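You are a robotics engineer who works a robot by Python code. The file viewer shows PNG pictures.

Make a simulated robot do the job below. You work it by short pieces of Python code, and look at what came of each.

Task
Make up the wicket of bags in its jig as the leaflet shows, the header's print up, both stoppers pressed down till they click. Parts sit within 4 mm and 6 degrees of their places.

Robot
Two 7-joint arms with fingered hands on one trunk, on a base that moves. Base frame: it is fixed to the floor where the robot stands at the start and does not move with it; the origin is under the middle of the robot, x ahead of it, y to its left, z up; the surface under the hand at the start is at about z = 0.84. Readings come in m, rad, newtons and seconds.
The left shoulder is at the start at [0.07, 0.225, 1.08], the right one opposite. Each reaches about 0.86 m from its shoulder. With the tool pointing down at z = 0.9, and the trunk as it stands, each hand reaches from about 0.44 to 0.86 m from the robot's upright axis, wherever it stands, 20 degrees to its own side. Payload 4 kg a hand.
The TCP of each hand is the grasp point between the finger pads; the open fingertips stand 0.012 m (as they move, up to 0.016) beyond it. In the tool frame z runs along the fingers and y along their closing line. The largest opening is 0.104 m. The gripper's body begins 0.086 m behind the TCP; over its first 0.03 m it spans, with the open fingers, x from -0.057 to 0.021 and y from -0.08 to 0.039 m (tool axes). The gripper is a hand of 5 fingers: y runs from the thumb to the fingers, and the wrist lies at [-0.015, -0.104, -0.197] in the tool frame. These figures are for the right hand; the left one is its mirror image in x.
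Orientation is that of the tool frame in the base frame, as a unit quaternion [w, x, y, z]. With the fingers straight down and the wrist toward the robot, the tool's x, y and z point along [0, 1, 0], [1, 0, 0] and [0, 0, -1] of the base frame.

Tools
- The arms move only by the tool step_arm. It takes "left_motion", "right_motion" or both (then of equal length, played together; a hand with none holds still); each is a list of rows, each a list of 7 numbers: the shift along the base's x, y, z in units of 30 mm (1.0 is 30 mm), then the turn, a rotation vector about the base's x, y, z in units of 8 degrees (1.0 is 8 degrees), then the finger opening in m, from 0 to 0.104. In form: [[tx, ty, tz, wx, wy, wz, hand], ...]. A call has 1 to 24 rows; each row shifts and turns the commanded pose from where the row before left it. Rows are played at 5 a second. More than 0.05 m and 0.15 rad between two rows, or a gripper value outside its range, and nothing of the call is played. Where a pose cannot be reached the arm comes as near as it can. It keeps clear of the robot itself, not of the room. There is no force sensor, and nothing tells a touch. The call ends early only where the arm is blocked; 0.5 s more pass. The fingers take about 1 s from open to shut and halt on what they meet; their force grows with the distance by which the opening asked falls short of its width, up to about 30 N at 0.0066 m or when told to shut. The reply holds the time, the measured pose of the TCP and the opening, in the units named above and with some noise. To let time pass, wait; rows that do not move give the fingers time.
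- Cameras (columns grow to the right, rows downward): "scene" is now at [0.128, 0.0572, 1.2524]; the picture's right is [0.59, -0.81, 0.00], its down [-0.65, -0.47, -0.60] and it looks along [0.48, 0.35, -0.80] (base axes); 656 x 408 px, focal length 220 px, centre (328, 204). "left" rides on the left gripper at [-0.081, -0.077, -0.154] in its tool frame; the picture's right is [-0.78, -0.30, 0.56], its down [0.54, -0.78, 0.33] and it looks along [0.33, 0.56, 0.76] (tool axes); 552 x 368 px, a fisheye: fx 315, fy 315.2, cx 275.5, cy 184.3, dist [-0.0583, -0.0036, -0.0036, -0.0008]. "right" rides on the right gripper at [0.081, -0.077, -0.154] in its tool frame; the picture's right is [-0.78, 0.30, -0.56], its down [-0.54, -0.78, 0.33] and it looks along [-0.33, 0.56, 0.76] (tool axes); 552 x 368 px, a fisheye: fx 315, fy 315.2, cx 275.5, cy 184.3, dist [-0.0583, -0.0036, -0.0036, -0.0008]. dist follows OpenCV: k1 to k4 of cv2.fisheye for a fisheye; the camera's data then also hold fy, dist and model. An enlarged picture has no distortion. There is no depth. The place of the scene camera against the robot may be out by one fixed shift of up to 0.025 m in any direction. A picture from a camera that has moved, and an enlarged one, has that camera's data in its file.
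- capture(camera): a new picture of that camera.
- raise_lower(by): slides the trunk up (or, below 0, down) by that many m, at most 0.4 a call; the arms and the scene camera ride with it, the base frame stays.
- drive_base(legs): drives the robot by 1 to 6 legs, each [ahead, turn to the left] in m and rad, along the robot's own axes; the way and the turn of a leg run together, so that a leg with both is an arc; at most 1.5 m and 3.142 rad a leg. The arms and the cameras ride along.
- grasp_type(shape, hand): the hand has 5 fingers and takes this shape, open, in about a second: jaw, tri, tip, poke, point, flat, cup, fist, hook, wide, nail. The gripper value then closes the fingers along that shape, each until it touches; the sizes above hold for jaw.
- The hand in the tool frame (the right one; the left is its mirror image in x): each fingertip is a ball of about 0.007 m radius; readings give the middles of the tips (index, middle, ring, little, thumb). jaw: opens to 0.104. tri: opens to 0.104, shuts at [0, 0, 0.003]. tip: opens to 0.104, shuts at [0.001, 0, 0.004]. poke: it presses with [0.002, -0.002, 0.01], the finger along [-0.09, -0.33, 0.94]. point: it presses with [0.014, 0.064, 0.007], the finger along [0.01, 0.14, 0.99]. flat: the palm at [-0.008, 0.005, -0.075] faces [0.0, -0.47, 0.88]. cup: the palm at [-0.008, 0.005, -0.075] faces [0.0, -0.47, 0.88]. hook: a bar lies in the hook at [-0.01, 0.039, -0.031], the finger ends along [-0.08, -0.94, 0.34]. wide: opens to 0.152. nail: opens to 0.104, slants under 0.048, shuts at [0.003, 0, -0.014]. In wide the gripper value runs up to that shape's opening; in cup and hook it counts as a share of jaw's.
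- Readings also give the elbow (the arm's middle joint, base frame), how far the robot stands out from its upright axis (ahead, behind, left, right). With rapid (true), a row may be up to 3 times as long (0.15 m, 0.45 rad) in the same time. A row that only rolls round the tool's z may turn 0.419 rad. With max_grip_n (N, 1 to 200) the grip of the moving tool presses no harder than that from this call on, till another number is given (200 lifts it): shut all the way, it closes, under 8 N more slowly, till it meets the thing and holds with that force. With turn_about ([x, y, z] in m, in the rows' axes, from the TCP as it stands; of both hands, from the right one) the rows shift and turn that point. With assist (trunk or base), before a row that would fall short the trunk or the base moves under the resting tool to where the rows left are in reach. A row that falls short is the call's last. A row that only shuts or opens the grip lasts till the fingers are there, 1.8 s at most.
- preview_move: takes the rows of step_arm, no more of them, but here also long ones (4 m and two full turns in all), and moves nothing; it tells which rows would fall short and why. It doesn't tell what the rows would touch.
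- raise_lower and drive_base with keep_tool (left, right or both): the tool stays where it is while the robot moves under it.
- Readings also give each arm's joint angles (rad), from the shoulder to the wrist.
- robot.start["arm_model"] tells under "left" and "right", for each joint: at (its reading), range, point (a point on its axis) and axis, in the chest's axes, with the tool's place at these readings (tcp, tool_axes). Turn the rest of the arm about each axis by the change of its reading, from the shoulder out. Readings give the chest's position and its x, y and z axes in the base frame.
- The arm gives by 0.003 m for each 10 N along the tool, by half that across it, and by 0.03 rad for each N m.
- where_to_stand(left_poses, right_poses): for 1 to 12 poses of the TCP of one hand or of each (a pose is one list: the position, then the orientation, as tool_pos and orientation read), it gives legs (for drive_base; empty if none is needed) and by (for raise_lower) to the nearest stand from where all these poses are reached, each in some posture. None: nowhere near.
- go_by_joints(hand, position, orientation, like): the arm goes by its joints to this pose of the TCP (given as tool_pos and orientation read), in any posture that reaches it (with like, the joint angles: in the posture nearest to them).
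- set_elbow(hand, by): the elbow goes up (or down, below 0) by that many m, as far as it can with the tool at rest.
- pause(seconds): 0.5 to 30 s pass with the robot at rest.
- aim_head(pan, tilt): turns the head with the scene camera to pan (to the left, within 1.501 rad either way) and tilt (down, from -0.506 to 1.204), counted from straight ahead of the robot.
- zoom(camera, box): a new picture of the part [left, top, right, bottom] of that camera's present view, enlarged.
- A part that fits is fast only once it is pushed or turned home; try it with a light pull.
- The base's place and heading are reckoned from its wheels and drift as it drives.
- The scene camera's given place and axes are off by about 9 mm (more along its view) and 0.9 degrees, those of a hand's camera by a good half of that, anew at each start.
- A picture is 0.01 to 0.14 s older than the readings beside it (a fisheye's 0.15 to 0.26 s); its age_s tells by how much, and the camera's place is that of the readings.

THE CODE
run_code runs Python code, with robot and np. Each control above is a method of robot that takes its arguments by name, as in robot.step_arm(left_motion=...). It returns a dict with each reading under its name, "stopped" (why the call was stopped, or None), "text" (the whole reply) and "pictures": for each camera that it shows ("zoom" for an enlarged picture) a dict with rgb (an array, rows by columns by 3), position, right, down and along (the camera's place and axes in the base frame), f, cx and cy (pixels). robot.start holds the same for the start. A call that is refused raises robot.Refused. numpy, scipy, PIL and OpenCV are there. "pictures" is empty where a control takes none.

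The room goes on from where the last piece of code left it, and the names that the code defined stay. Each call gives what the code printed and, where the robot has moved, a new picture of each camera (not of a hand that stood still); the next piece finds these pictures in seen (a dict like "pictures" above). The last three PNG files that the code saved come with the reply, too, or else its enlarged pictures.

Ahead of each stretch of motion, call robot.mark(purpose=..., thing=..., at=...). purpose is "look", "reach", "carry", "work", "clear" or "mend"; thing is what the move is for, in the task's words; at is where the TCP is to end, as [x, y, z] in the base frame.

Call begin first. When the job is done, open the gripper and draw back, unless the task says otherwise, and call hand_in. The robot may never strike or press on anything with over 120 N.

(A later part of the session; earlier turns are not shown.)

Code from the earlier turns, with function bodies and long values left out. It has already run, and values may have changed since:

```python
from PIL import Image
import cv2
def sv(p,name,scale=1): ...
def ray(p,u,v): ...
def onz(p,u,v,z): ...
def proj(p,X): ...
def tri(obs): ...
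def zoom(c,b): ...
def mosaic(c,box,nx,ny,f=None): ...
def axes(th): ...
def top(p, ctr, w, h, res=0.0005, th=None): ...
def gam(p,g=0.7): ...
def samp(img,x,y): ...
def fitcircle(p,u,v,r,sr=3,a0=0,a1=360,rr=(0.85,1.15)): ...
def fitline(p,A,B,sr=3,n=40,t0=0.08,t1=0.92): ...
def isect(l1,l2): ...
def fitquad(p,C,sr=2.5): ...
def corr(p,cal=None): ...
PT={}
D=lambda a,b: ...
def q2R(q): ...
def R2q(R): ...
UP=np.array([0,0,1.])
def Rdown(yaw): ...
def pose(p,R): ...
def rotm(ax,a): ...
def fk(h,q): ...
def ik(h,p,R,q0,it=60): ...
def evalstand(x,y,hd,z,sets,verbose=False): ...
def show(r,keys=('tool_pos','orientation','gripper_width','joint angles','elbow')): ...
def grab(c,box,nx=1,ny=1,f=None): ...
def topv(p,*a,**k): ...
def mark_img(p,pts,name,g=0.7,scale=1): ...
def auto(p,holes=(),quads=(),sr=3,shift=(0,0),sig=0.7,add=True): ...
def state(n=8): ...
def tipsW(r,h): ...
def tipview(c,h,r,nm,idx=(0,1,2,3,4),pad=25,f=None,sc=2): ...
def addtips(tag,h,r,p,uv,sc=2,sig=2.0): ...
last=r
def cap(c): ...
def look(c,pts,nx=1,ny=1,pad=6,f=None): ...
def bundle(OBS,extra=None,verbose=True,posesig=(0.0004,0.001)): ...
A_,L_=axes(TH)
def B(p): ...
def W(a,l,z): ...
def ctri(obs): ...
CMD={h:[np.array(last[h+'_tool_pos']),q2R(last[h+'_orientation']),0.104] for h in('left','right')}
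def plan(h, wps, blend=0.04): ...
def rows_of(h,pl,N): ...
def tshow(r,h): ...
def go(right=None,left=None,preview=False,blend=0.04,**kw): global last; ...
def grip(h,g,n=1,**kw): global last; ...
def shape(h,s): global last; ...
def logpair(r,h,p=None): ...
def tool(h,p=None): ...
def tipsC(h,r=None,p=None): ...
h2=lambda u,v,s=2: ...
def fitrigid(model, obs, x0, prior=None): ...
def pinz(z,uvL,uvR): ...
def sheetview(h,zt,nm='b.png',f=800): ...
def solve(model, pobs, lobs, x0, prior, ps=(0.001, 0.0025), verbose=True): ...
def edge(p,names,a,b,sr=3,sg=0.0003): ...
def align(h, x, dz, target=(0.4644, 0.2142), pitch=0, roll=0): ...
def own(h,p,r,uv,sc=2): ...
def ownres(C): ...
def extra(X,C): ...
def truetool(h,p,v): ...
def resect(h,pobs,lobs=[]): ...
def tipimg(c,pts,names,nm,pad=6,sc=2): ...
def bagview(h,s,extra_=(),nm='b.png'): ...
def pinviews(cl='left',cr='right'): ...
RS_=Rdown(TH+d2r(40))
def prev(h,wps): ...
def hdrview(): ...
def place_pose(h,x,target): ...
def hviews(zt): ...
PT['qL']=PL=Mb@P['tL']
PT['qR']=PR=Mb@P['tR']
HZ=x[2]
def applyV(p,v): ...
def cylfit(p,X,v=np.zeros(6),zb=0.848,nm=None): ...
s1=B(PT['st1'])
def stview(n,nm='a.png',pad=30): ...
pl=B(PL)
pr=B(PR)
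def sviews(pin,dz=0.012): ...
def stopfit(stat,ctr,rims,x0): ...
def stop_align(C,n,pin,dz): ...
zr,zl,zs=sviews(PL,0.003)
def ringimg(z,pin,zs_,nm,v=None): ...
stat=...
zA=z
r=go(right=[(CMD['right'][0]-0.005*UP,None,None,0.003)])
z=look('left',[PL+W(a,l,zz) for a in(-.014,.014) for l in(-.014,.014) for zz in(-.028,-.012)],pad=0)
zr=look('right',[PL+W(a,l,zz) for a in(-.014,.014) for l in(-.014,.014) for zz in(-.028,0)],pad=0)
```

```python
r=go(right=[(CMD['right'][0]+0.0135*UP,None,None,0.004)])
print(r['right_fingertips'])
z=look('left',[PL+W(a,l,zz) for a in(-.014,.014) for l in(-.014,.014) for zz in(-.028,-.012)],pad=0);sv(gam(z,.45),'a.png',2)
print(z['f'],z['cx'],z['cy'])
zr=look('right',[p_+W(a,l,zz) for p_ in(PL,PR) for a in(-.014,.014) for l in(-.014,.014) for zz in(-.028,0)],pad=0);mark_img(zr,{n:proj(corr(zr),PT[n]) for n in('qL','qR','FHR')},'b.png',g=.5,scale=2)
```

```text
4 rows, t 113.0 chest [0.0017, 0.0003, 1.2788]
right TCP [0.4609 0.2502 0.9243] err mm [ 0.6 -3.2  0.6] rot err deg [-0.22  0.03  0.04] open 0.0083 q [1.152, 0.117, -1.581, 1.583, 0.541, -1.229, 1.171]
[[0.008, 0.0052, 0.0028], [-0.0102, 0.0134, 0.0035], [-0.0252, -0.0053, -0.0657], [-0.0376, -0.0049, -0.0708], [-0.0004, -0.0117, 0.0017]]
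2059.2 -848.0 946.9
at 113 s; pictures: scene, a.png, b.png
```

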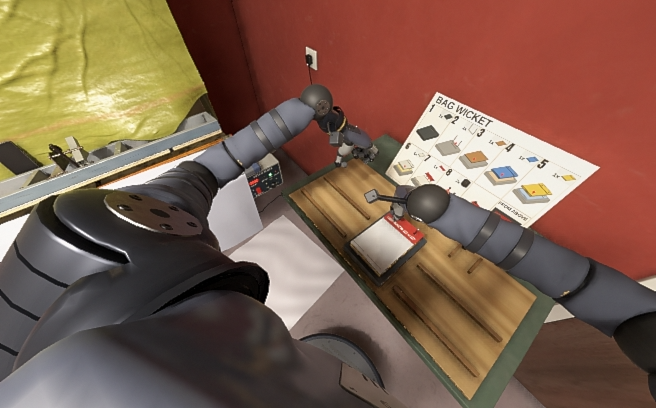

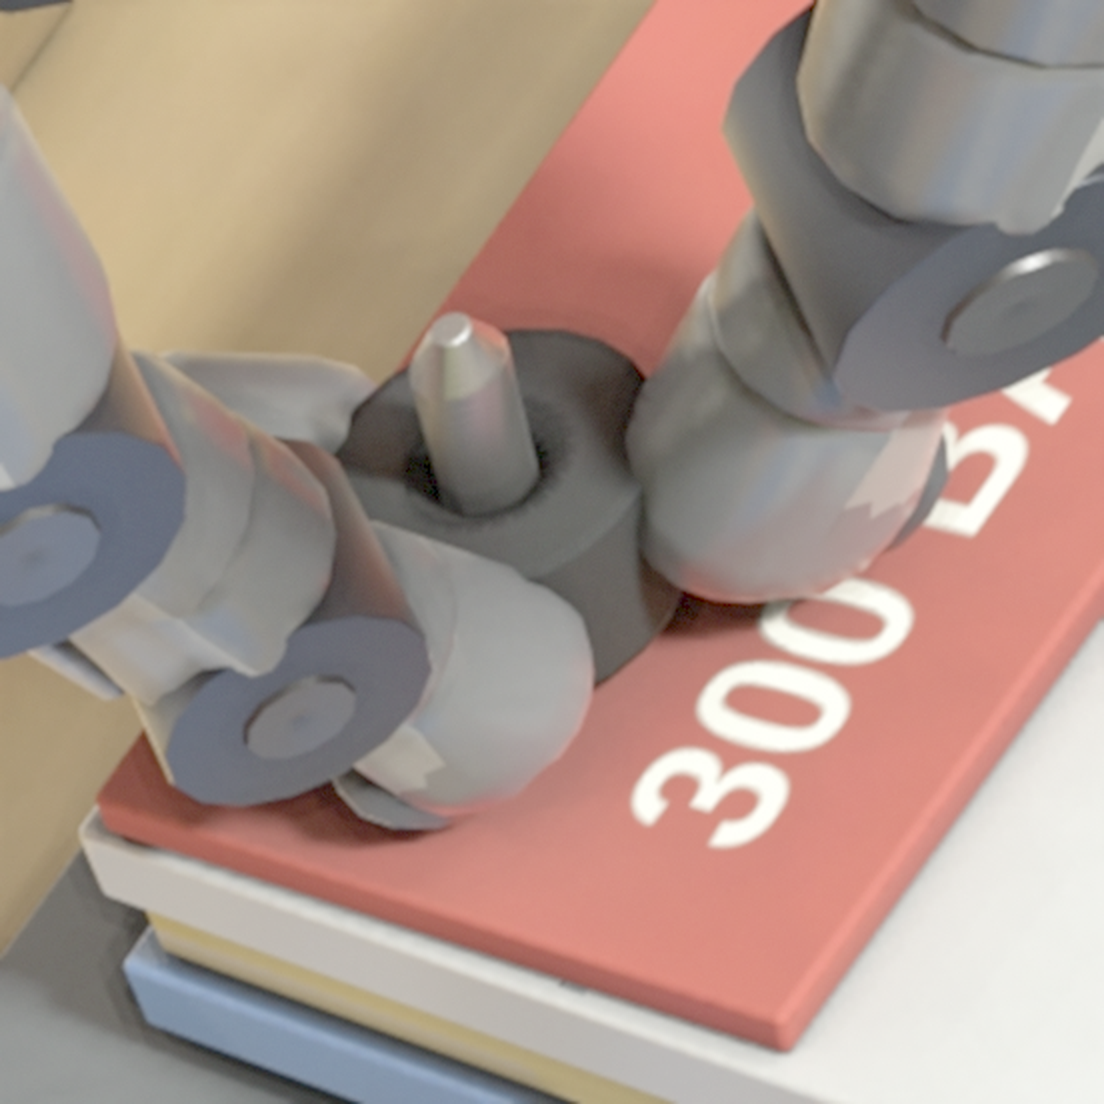

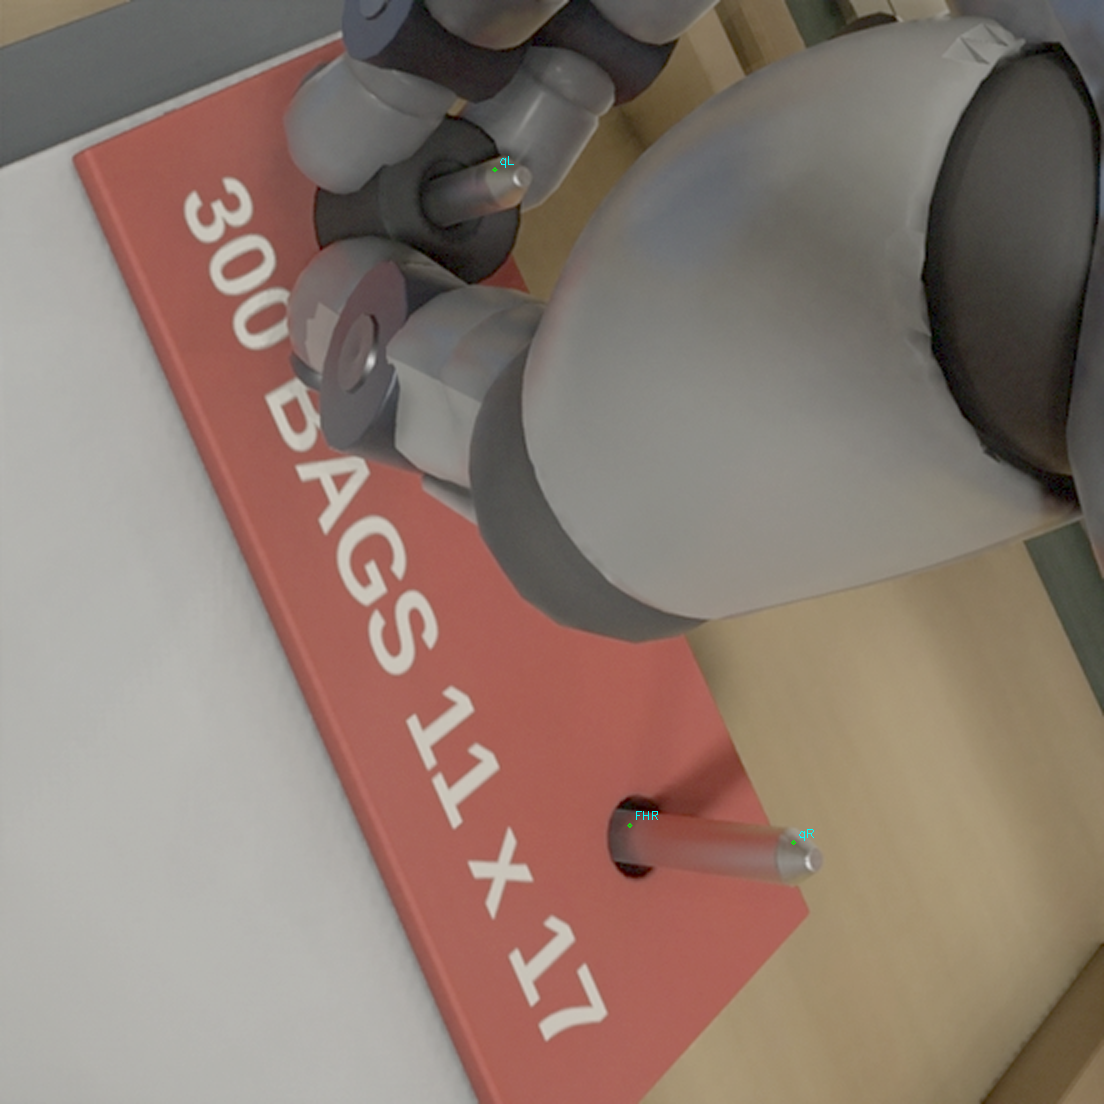

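```python
for nm,q in dict(flush=[1.155,0.113,-1.562,1.59,0.548,-1.246,1.161],n19=[1.131,0.113,-1.573,1.571,0.522,-1.22,1.162],n35=[1.129,0.11,-1.571,1.566,0.522,-1.216,1.159],now=last['right_joint angles'],hover=[1.194,0.112,-1.534,1.6,0.616,-1.274,1.138]).items():
    print(nm,fk('right',q)[0])
print(B(CMD['right'][0]),B(tool('right')[0]),last['trunk travel left (down, up)'],last['chest axes'])
po=[('FH3',zr,*h2(75,158)),('FHR',zr,*h2(636,837)),('FH1',zr,*h2(809,911))]
t,R=resect('right',po)
_,_,V=solve({'_':(0,0,0)},po,[],[0]*6,[1]*6,verbose=False)
for nm,uv,l in(('L',(521,179),.2498),('R',(812,859),.1798)):
    o,d=ray(applyV(zr,V['right']),*h2(*uv));o=B(o);d=B(d);print(nm,[o+d*(zz-o[2])/d[2] for zz in(.9338,.9368)])
```

```text
flush [ 0.5113  0.1204 -0.3457]
n19 [ 0.5115  0.1199 -0.3595]
n35 [ 0.5118  0.1215 -0.3598]
now [ 0.5113  0.1179 -0.3539]
hover [ 0.5129  0.1211 -0.3241]
[0.4603 0.2533 0.9237] [0.4609 0.25   0.9237] [-0.773, 0.167] [[0.8978, 0.4403, -0.0001], [-0.4403, 0.8978, -0.0002], [0.0, 0.0002, 1.0]]
cam delta [ 0.8  0.5 -0.8] [ 0.1  -0.   -0.04] true TCP [0.4617 0.2507 0.9229] minus commanded mm [ 1.4 -2.6 -0.8] rot [-0.03  0.09 -0.07]
L [array([0.4665, 0.2487, 0.9338]), array([0.4641, 0.249 , 0.9368])]
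R [array([0.4654, 0.1787, 0.9338]), array([0.463 , 0.1805, 0.9368])]
at 113 s; pictures: none, as the robot has not moved
```

```python
BOXL=[PL+W(a,l,zz) for a in(-.014,.014) for l in(-.014,.014) for zz in(-.028,-.012)]
z=look('left',BOXL,pad=0);sv(gam(z,.45),'a.png',2);print(z['f'],z['cx'],z['cy'],z['age_s'])
zr=look('right',[p_+W(a,l,zz) for p_ in(PL,PR) for a in(-.014,.014) for l in(-.014,.014) for zz in(-.028,0)],pad=0);mark_img(zr,{n:proj(corr(zr),PT[n]) for n in('qL','qR','FHR')},'b.png',g=.5,scale=2)
```

```text
2059.2 -848.0 946.9 0.228
at 113 s; pictures: a.png, b.png
```

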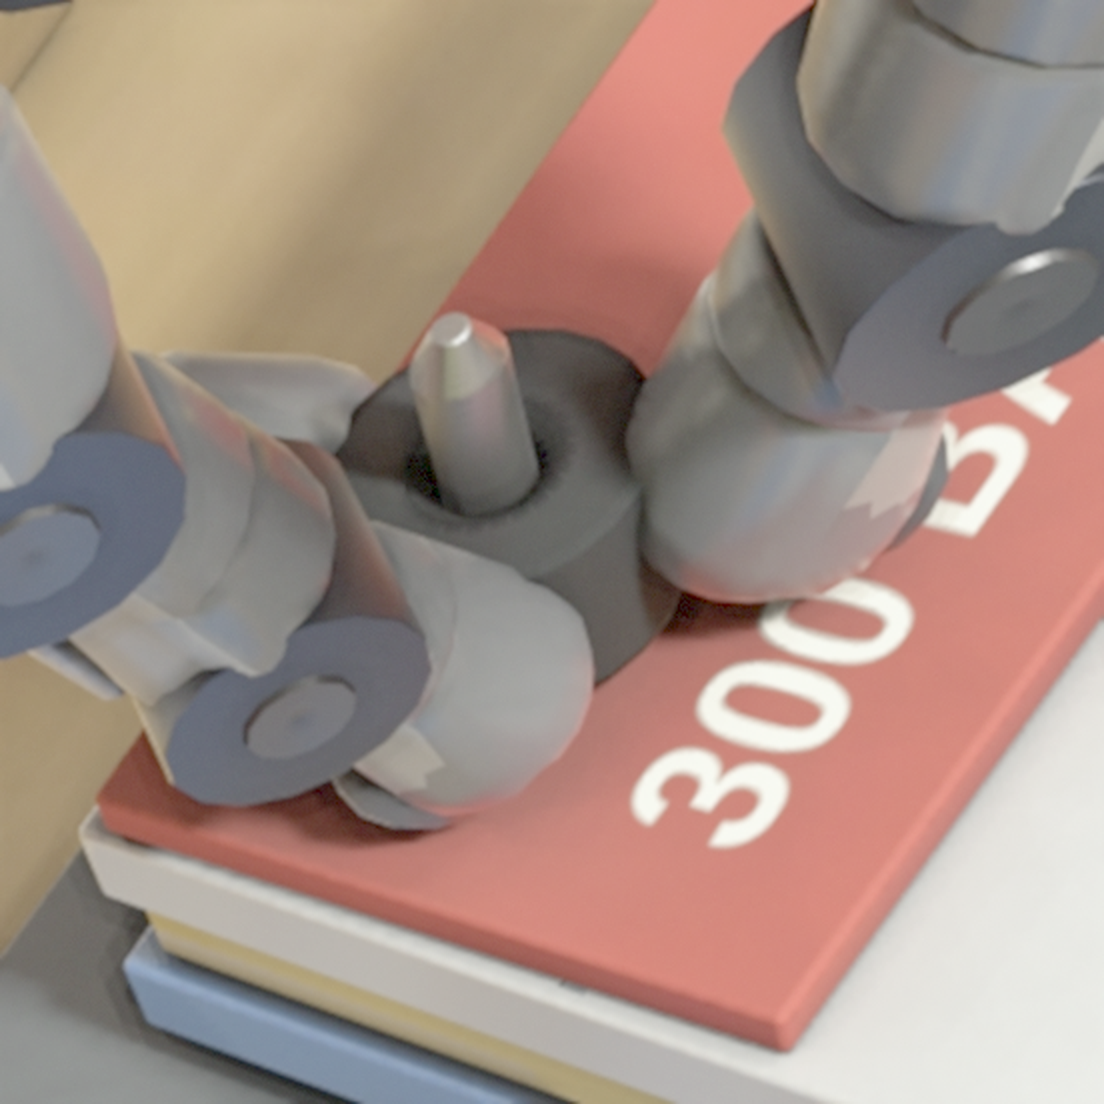

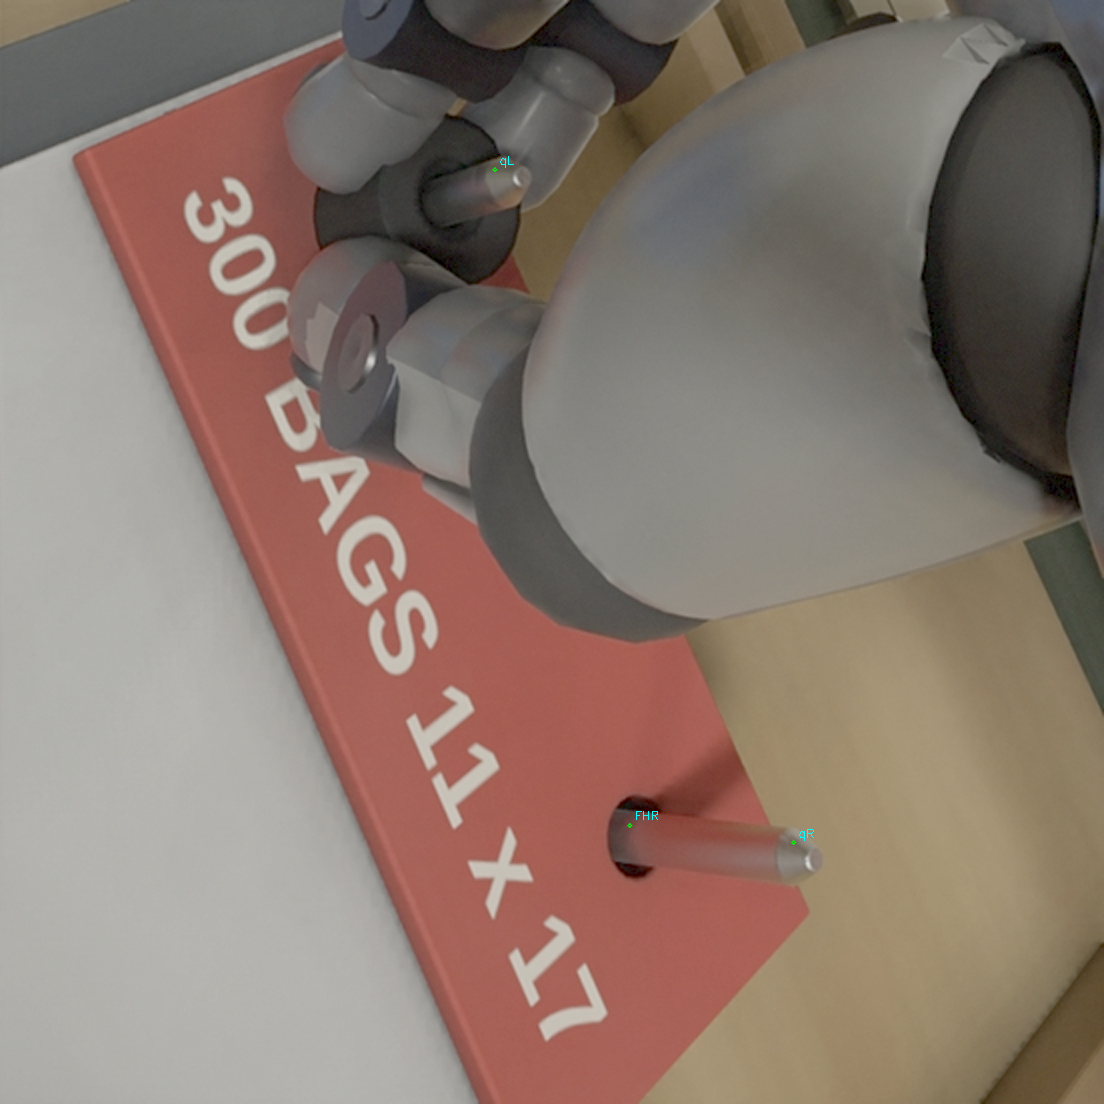

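```python
def settle(h='right'):
    global last
    last=robot.pause(seconds=0.5);tshow(last,h);print(last[h+'_fingertips'])
settle()
z=look('left',BOXL,pad=0);sv(gam(z,.45),'a.png',2);print(z['f'],z['cx'],z['cy'],z['age_s'])
zr=look('right',[p_+W(a,l,zz) for p_ in(PL,PR) for a in(-.014,.014) for l in(-.014,.014) for zz in(-.028,0)],pad=0);mark_img(zr,{n:proj(corr(zr),PT[n]) for n in('qL','qR','FHR')},'b.png',g=.5,scale=2)
```

```text
right TCP [0.461  0.2502 0.9245] err mm [ 0.7 -3.2  0.8] rot err deg [-0.22  0.03  0.04] open 0.0083 q [1.152, 0.117, -1.581, 1.585, 0.541, -1.229, 1.173]
[[0.008, 0.0052, 0.0028], [-0.0102, 0.0134, 0.0035], [-0.0252, -0.0053, -0.0657], [-0.0376, -0.0049, -0.0708], [-0.0004, -0.0117, 0.0017]]
2059.2 -844.3 950.1 0.236
at 113 s; pictures: scene, a.png, b.png
```

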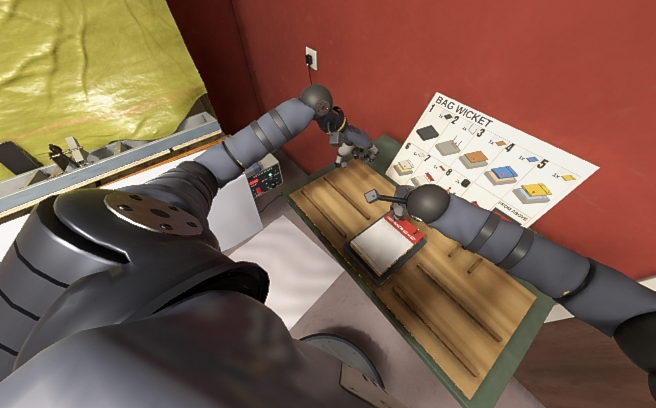

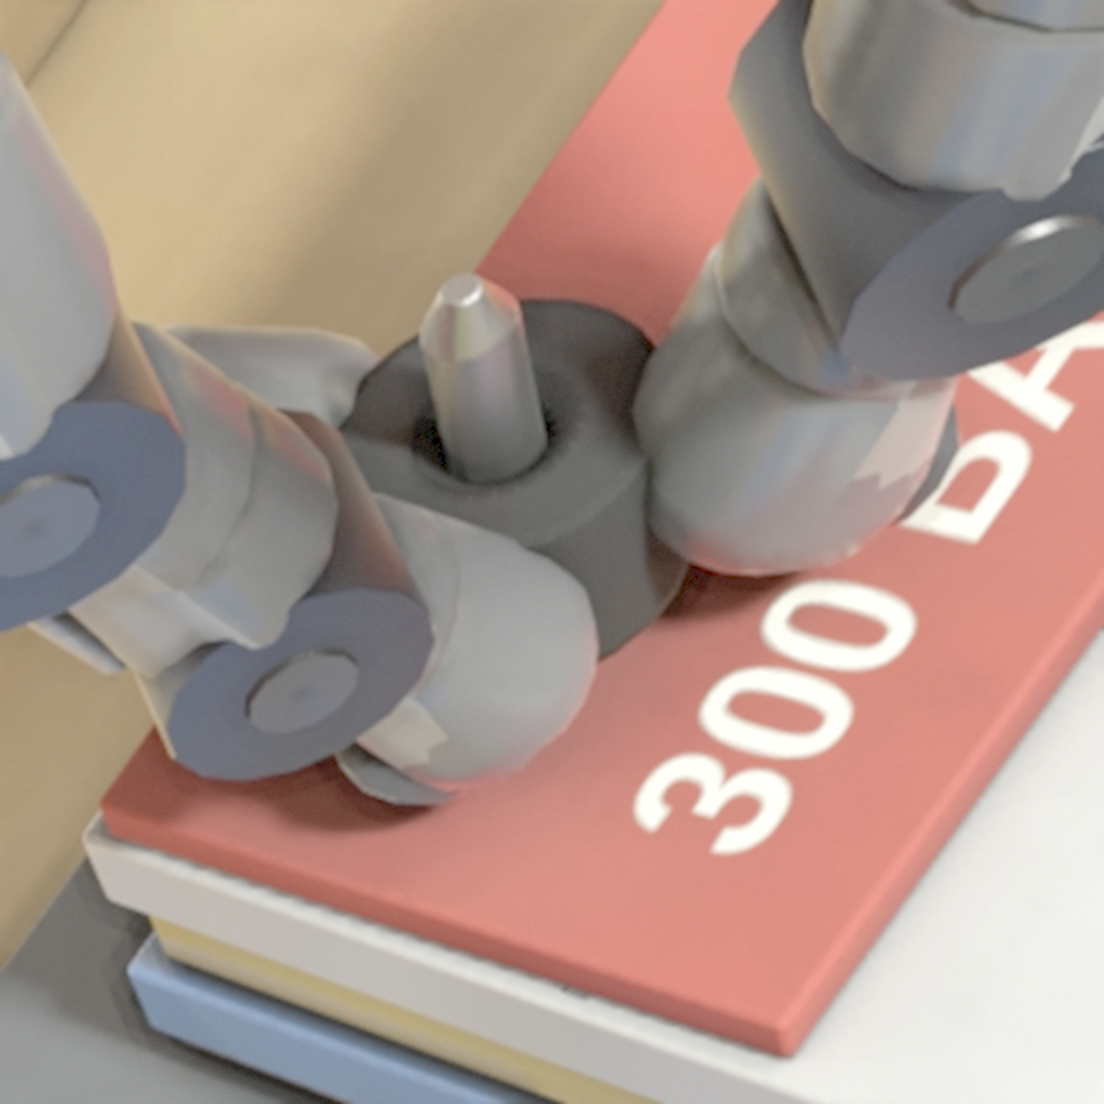

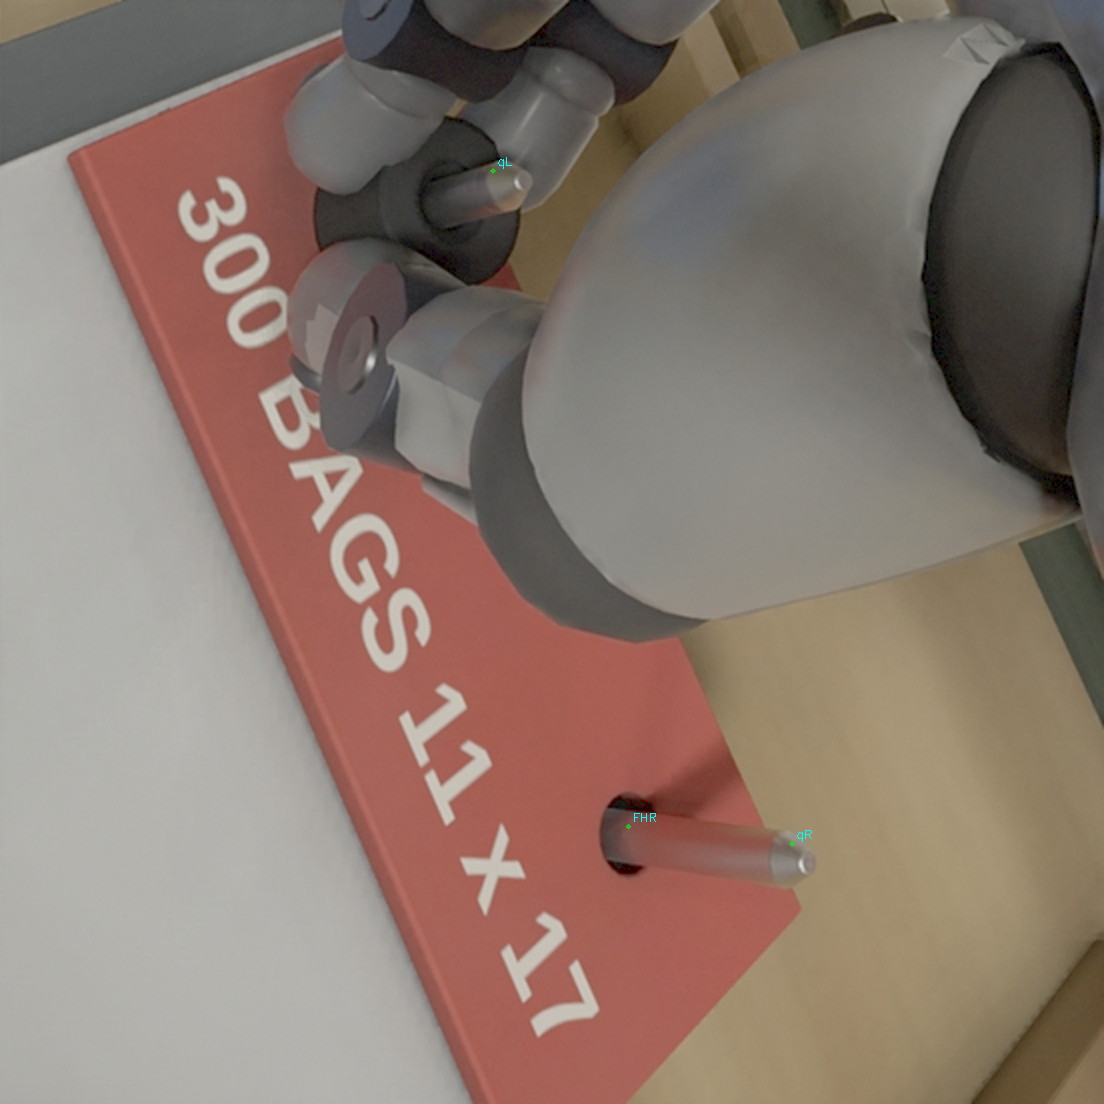

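```python
c=B(CMD['right'][0])
r=go(right=[(W(c[0],c[1]+.0005,.9165),None,None,0.003)])
robot.mark(purpose='clear',thing='first stopper',at=W(c[0],c[1],.965).tolist())
r=grip('right',0.034)
robot.mark(purpose='reach',thing='second stopper',at=W(s1[0],s1[1],.863).tolist())
wp=[(W(c[0],c[1],.968),None,0.034,0.02),(W(s1[0]-.002,s1[1]+.0035,.95),RS_,0.034),(W(s1[0]-.002,s1[1]+.0035,.884),None,0.034,0.018)]
assert 'every row' in go(right=wp,preview=True,blend=0.025)
r=go(right=wp,blend=0.025)
settle()
z,tp=stview('st1');print([B(x) for x in tp])
zl=look('left',[p_+W(a,l,zz) for p_ in(PL,PR) for a in(-.014,.014) for l in(-.014,.014) for zz in(-.028,0)],pad=2);mark_img(zl,{n:proj(corr(zl),PT[n]) for n in('qL','qR','FHR','FH0','FH3')},'b.png',g=.5,scale=2)
zl2=look('left',BOXL,pad=0);sv(gam(zl2,.45),'c.png',2)
```

```text
3 rows, t 114.3 chest [-0.0004, -0.0008, 1.2777]
right TCP [0.462  0.2523 0.921 ] err mm [ 1.6 -1.5  4.5] rot err deg [-0.06  0.07  0.04] open 0.0098 q [1.145, 0.11, -1.583, 1.571, 0.532, -1.218, 1.169]
stopped None
right TCP [0.4622 0.2536 0.9217] err mm [ 1.9 -0.2  5.2] rot err deg [-0.1   0.22  0.04] open 0.0381 q [1.147, 0.11, -1.58, 1.567, 0.538, -1.218, 1.168]
  tips [[0.0094, 0.0248, 0.0038], [-0.0086, 0.0238, 0.0032], [-0.0256, -0.0071, -0.0576], [-0.0362, -0.0083, -0.062], [-0.0003, -0.0289, 0.0028]]
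13 rows: every row is in reach
right fingertips at the last pose, as now bent (base frame): [[0.571, 0.201, 0.88], [0.584, 0.189, 0.88], [0.577, 0.155, 0.942], [0.585, 0.147, 0.946], [0.544, 0.155, 0.881]]
13 rows, t 118.8 chest [0.0002, 0.001, 1.2771]
right TCP [0.5866 0.0685 0.885 ] err mm [ 2.1 -2.3  1. ] rot err deg [-0.16 -0.04  0.15] open 0.0361 q [1.108, 0.604, -1.529, 1.606, 0.71, -0.869, 0.819]
right TCP [0.5864 0.0686 0.8854] err mm [ 1.9 -2.1  1.4] rot err deg [-0.12 -0.2   0.15] open 0.0361 q [1.108, 0.606, -1.527, 1.607, 0.709, -0.869, 0.819]
[[0.0091, 0.0243, 0.0045], [-0.0086, 0.0238, 0.0032], [-0.0248, -0.0075, -0.0563], [-0.0362, -0.0083, -0.062], [0.0008, -0.0261, 0.0018]]
[array([0.5993, 0.0914, 0.8794]), array([0.6102, 0.0775, 0.8807]), array([0.5965, 0.0451, 0.9403]), array([0.6032, 0.0359, 0.946 ]), array([0.5659, 0.0527, 0.8821])]
at 119 s; pictures: scene, right, a.png, b.png, c.png
```

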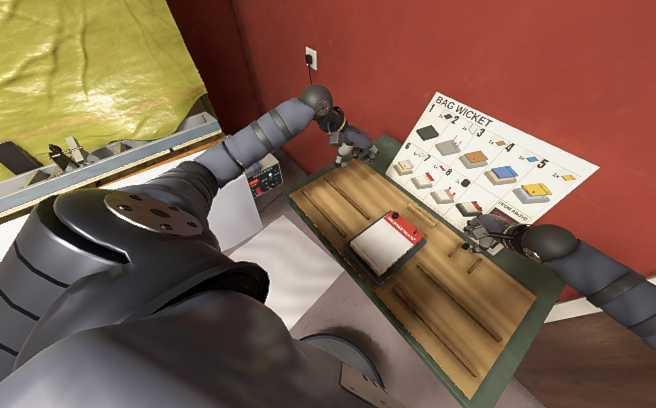

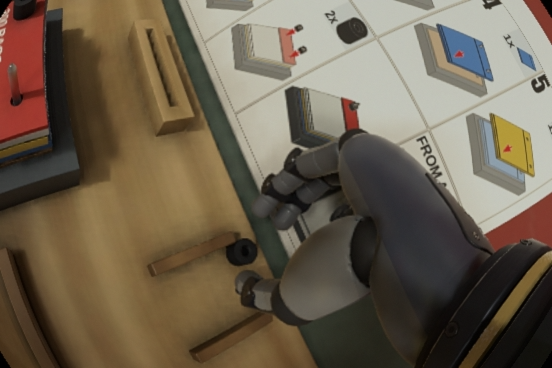

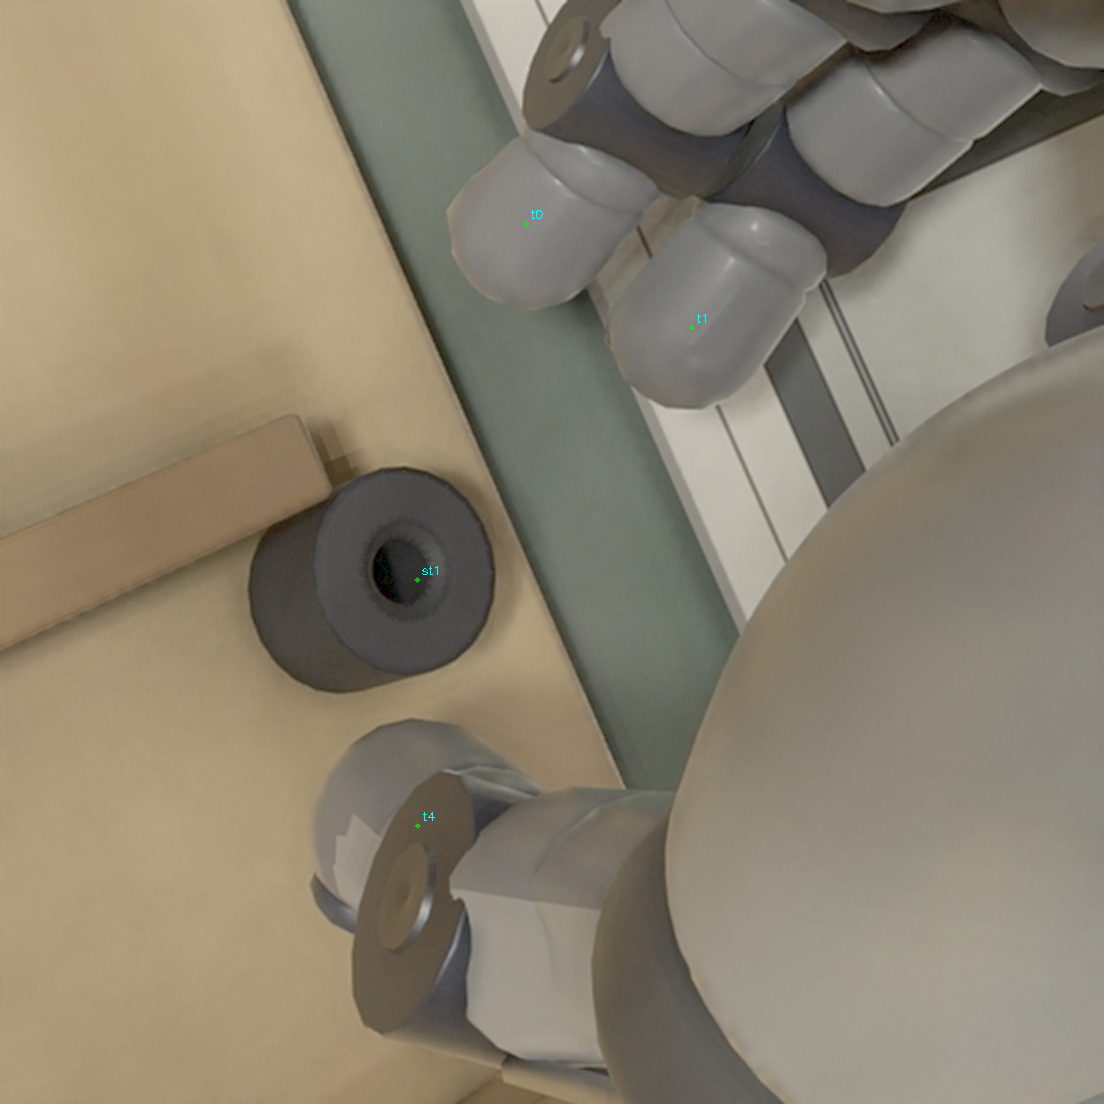

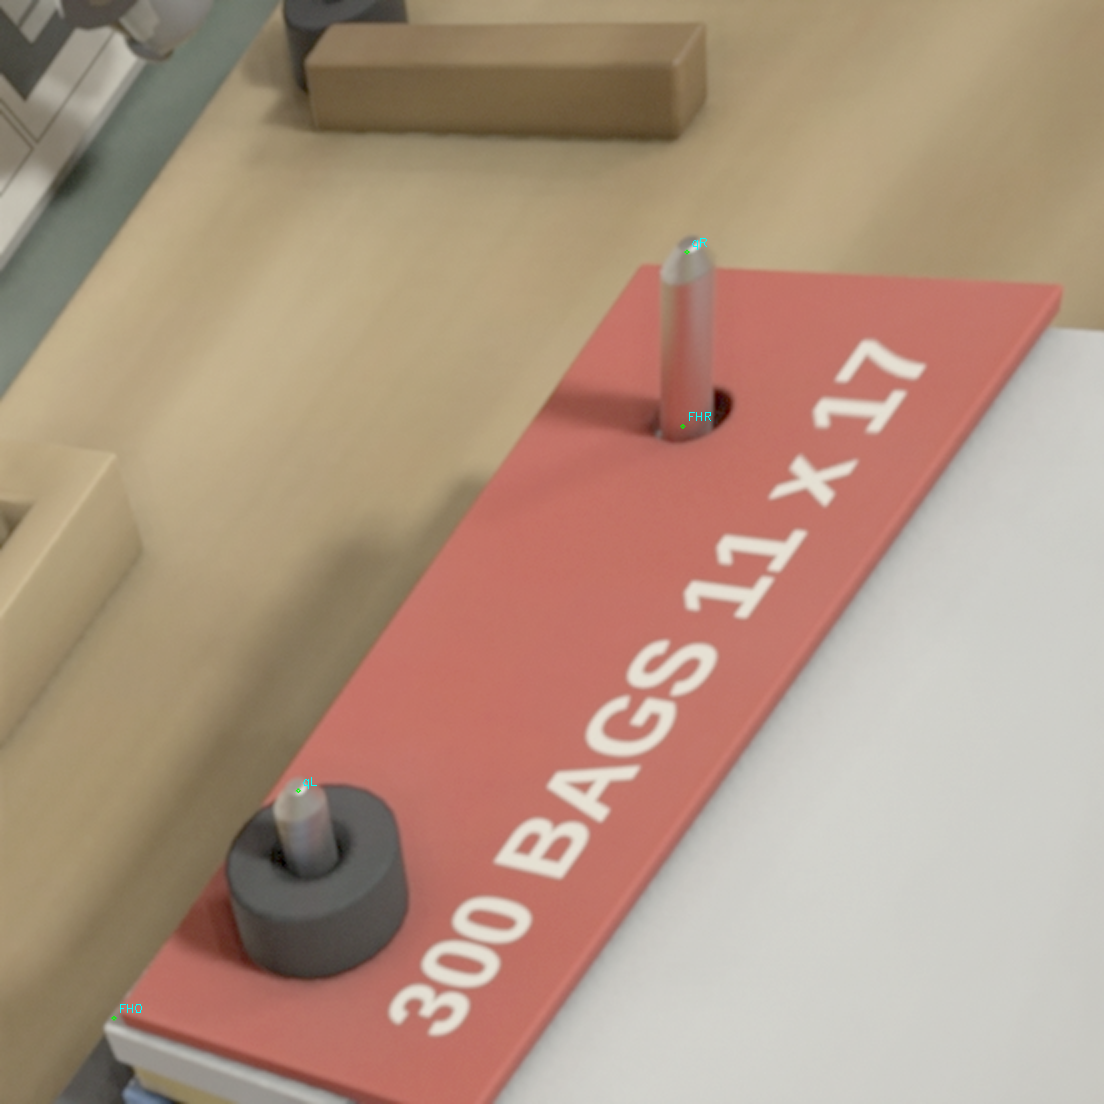

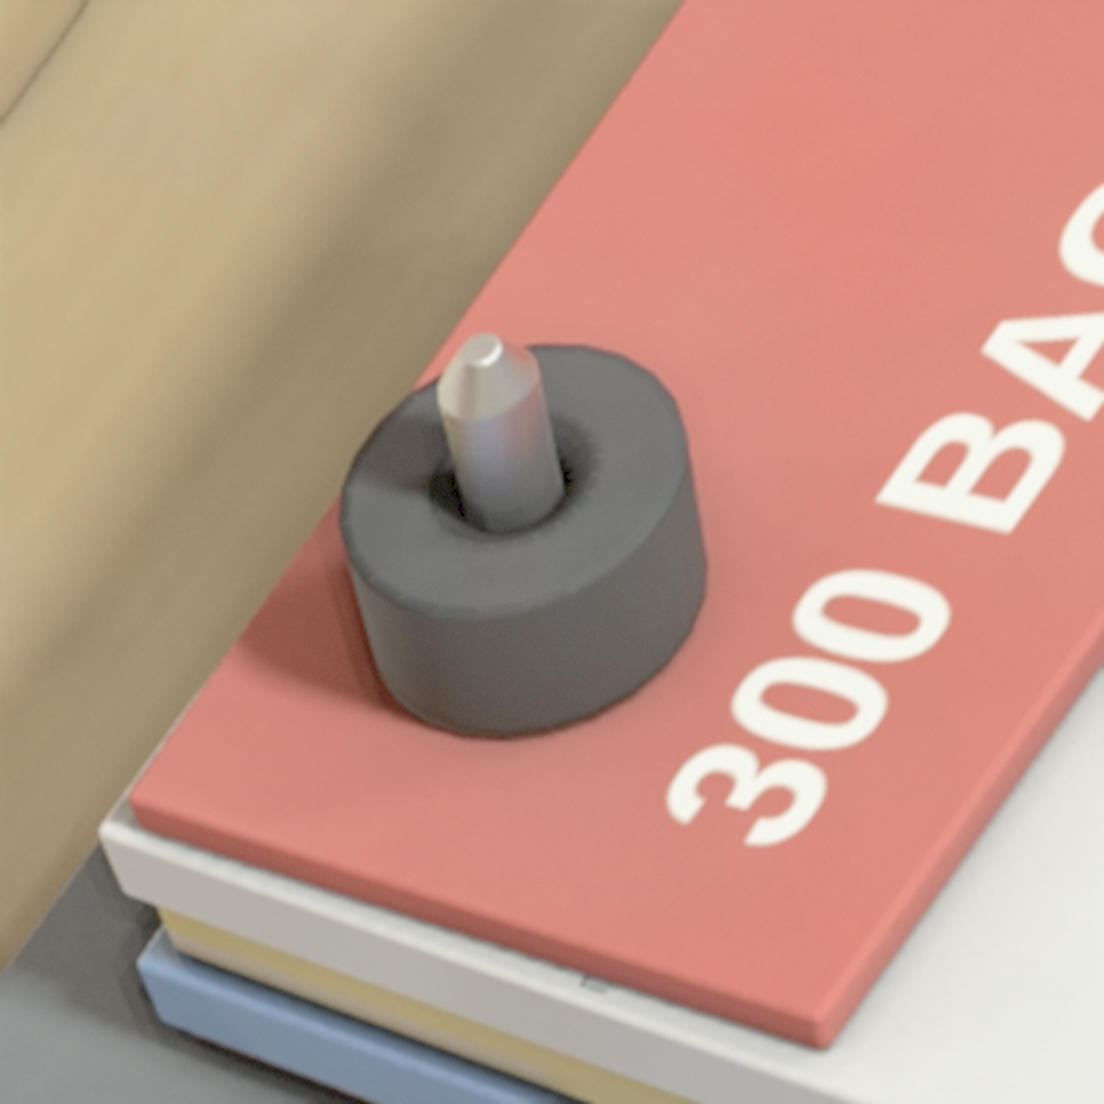

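```python
print(B(CMD['right'][0]), CMD['right'][2])
z,tp=stview('st1')
print(tp)
```

```text
[0.5846 0.0708 0.884 ] 0.034
[array([0.5719, 0.2011, 0.8794]), array([0.5852, 0.1894, 0.8807]), array([0.5777, 0.1551, 0.9403]), array([0.586 , 0.1472, 0.946 ]), array([0.5463, 0.1568, 0.8821])]
at 119 s; pictures: a.png
```

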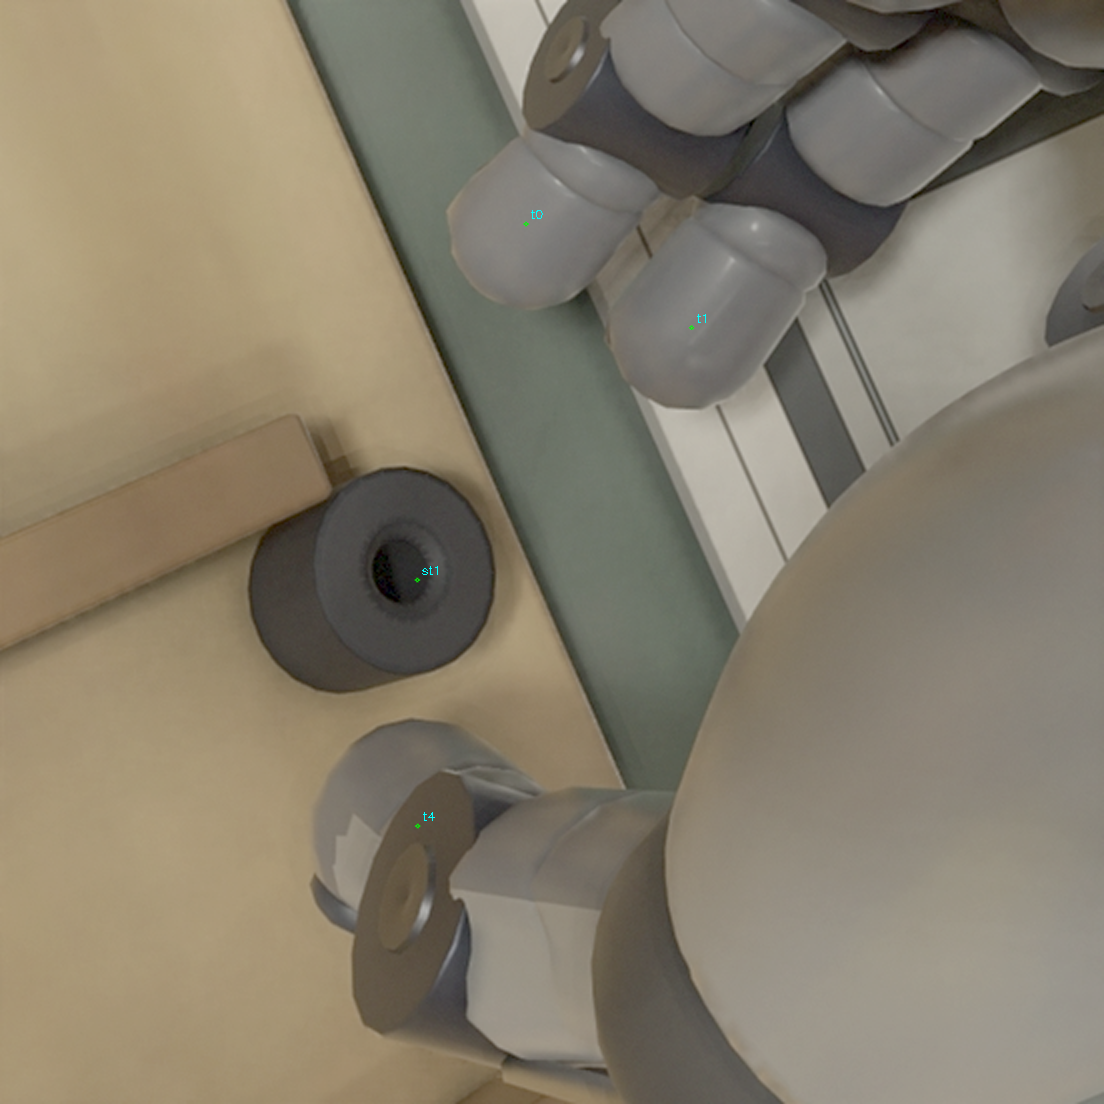

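```python
t,R=resect('right',[('st1',z,*h2(405,570))])
d=B(PT['st1'])-B(t);print(d)
c=B(CMD['right'][0]);tgt=W(c[0]+d[0],c[1]+d[1],0.8635);print(B(tgt))
print([B(x) for x in tp])
```

```text
cam delta [ 0.4 -0.9  0.3] [-0.06 -0.04 -0.03] true TCP [0.5869 0.0678 0.8843] minus commanded mm [ 2.4 -3.   0.3] rot [-0.16 -0.17 -0.11]
[-0.0004 -0.0005 -0.0231]
[0.5842 0.0703 0.8635]
[array([0.5993, 0.0914, 0.8794]), array([0.6102, 0.0775, 0.8807]), array([0.5965, 0.0451, 0.9403]), array([0.6032, 0.0359, 0.946 ]), array([0.5659, 0.0527, 0.8821])]
at 119 s; pictures: none, as the robot has not moved
```

```python
robot.mark(purpose='reach',thing='second stopper',at=[float(x) for x in tgt])
go(right=[(tgt,None,None,0.5)])
grip('right',0.0,max_grip_n=12)
settle()
z,tp=stview('st1');print([B(x) for x in tp])
```

```text
3 rows, t 120.3 chest [0.0002, 0.001, 1.2771]
right TCP [0.5862 0.068  0.8646] err mm [ 2.  -2.3  1.1] rot err deg [-0.12 -0.2   0.15] open 0.0361 q [1.072, 0.593, -1.532, 1.573, 0.675, -0.836, 0.824]
stopped None
right TCP [0.5864 0.068  0.8644] err mm [ 2.2 -2.2  0.9] rot err deg [-0.12 -0.2   0.15] open 0.0132 q [1.07, 0.593, -1.532, 1.573, 0.674, -0.836, 0.824]
  tips [[0.0079, 0.0104, 0.0044], [-0.009, 0.0101, 0.0026], [-0.0247, -0.0079, -0.0583], [-0.0359, -0.0074, -0.0638], [0.0012, -0.0141, 0.0017]]
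right TCP [0.5863 0.0681 0.8644] err mm [ 2.1 -2.2  0.9] rot err deg [-0.12 -0.2   0.15] open 0.0124 q [1.07, 0.593, -1.532, 1.573, 0.674, -0.836, 0.824]
[[0.0085, 0.0104, 0.0032], [-0.0075, 0.0098, 0.004], [-0.0261, -0.0067, -0.062], [-0.035, -0.0073, -0.0671], [0.0012, -0.0141, 0.0017]]
[array([0.5878, 0.0807, 0.8613]), array([0.5976, 0.0681, 0.8606]), array([0.5967, 0.0433, 0.9266]), array([0.6019, 0.0361, 0.9317]), array([0.5737, 0.0594, 0.8628])]
at 122 s; pictures: scene, right, a.png
```

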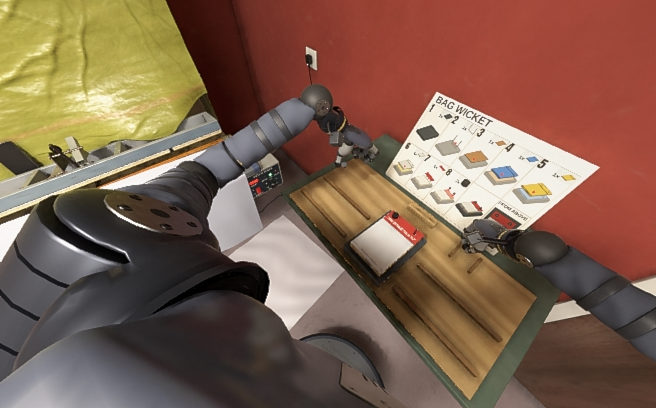

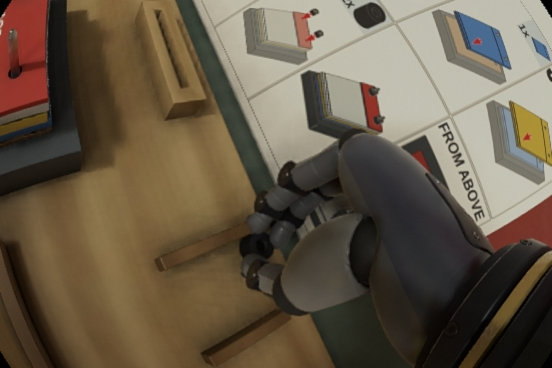

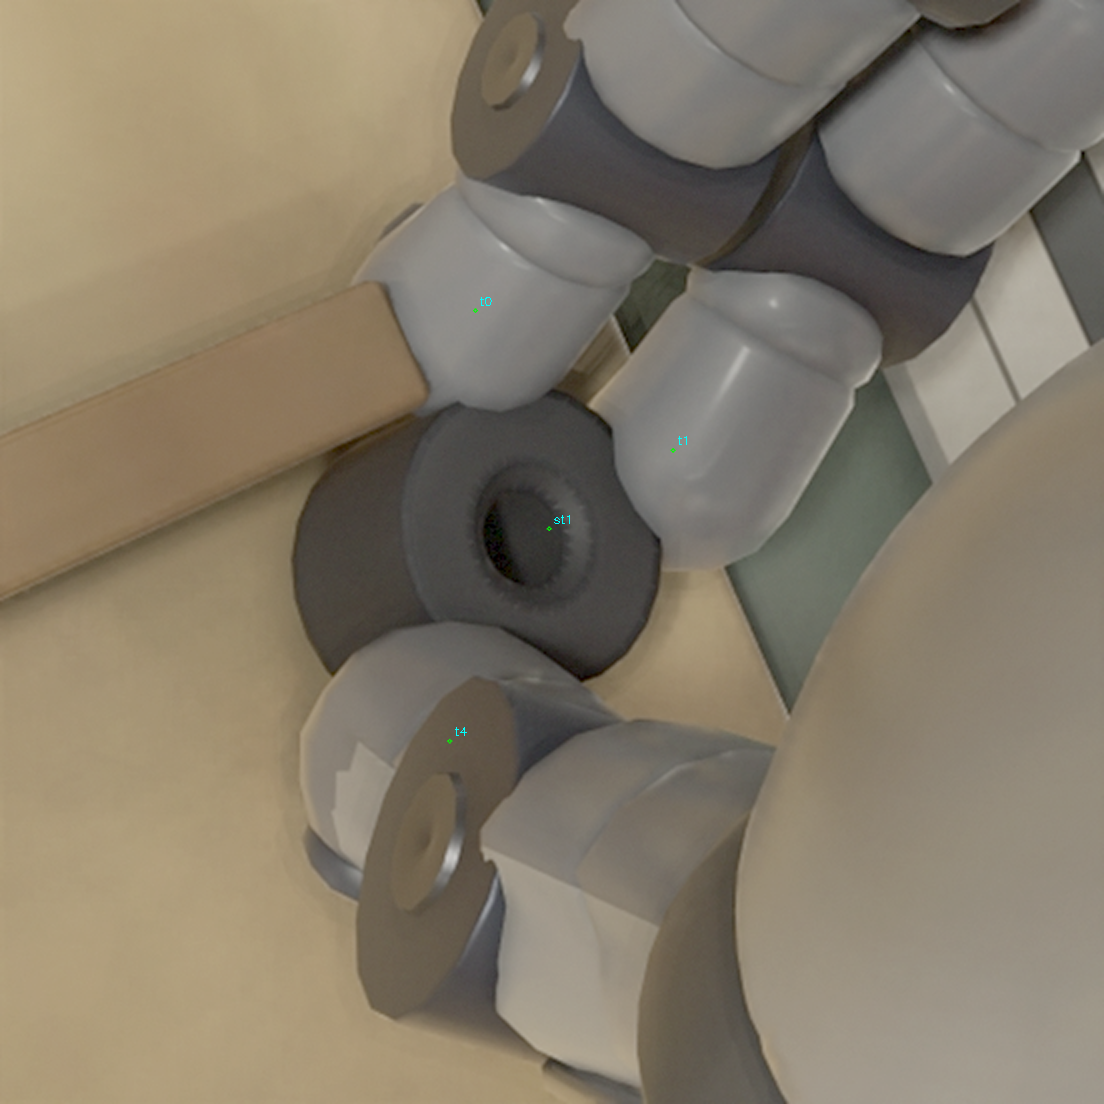

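```python
print(pr,pl, B(PR))
hov=W(pr[0]-0.002,pr[1]+0.0045,0.9560)
robot.mark(purpose='carry',thing='second stopper',at=[float(x) for x in W(pr[0]-0.002,pr[1]+0.0045,0.921)])
c=B(CMD['right'][0])
go(right=[(W(c[0],c[1],0.888),None,None,0.3)])
z,tp=stview('st1',pad=35);print([B(x) for x in tp],last['right_fingertips'])
```

```text
[0.4642 0.18   0.9338] [0.4638 0.25   0.9338] [0.4642 0.18   0.9338]
3 rows, t 123.3 chest [0.0002, 0.001, 1.2769]
right TCP [0.5851 0.0688 0.889 ] err mm [ 0.9 -1.5  1. ] rot err deg [-0.12 -0.2   0.15] open 0.0125 q [1.119, 0.611, -1.536, 1.62, 0.714, -0.873, 0.827]
[array([0.5872, 0.0802, 0.8849]), array([0.597 , 0.0675, 0.8842]), array([0.5968, 0.0453, 0.9535]), array([0.6046, 0.035 , 0.9595]), array([0.5731, 0.0588, 0.8864])] [[0.0085, 0.0104, 0.0032], [-0.0075, 0.0098, 0.004], [-0.0246, -0.0046, -0.0653], [-0.0375, -0.0052, -0.0713], [0.0012, -0.0141, 0.0017]]
at 123 s; pictures: scene, right, a.png
```

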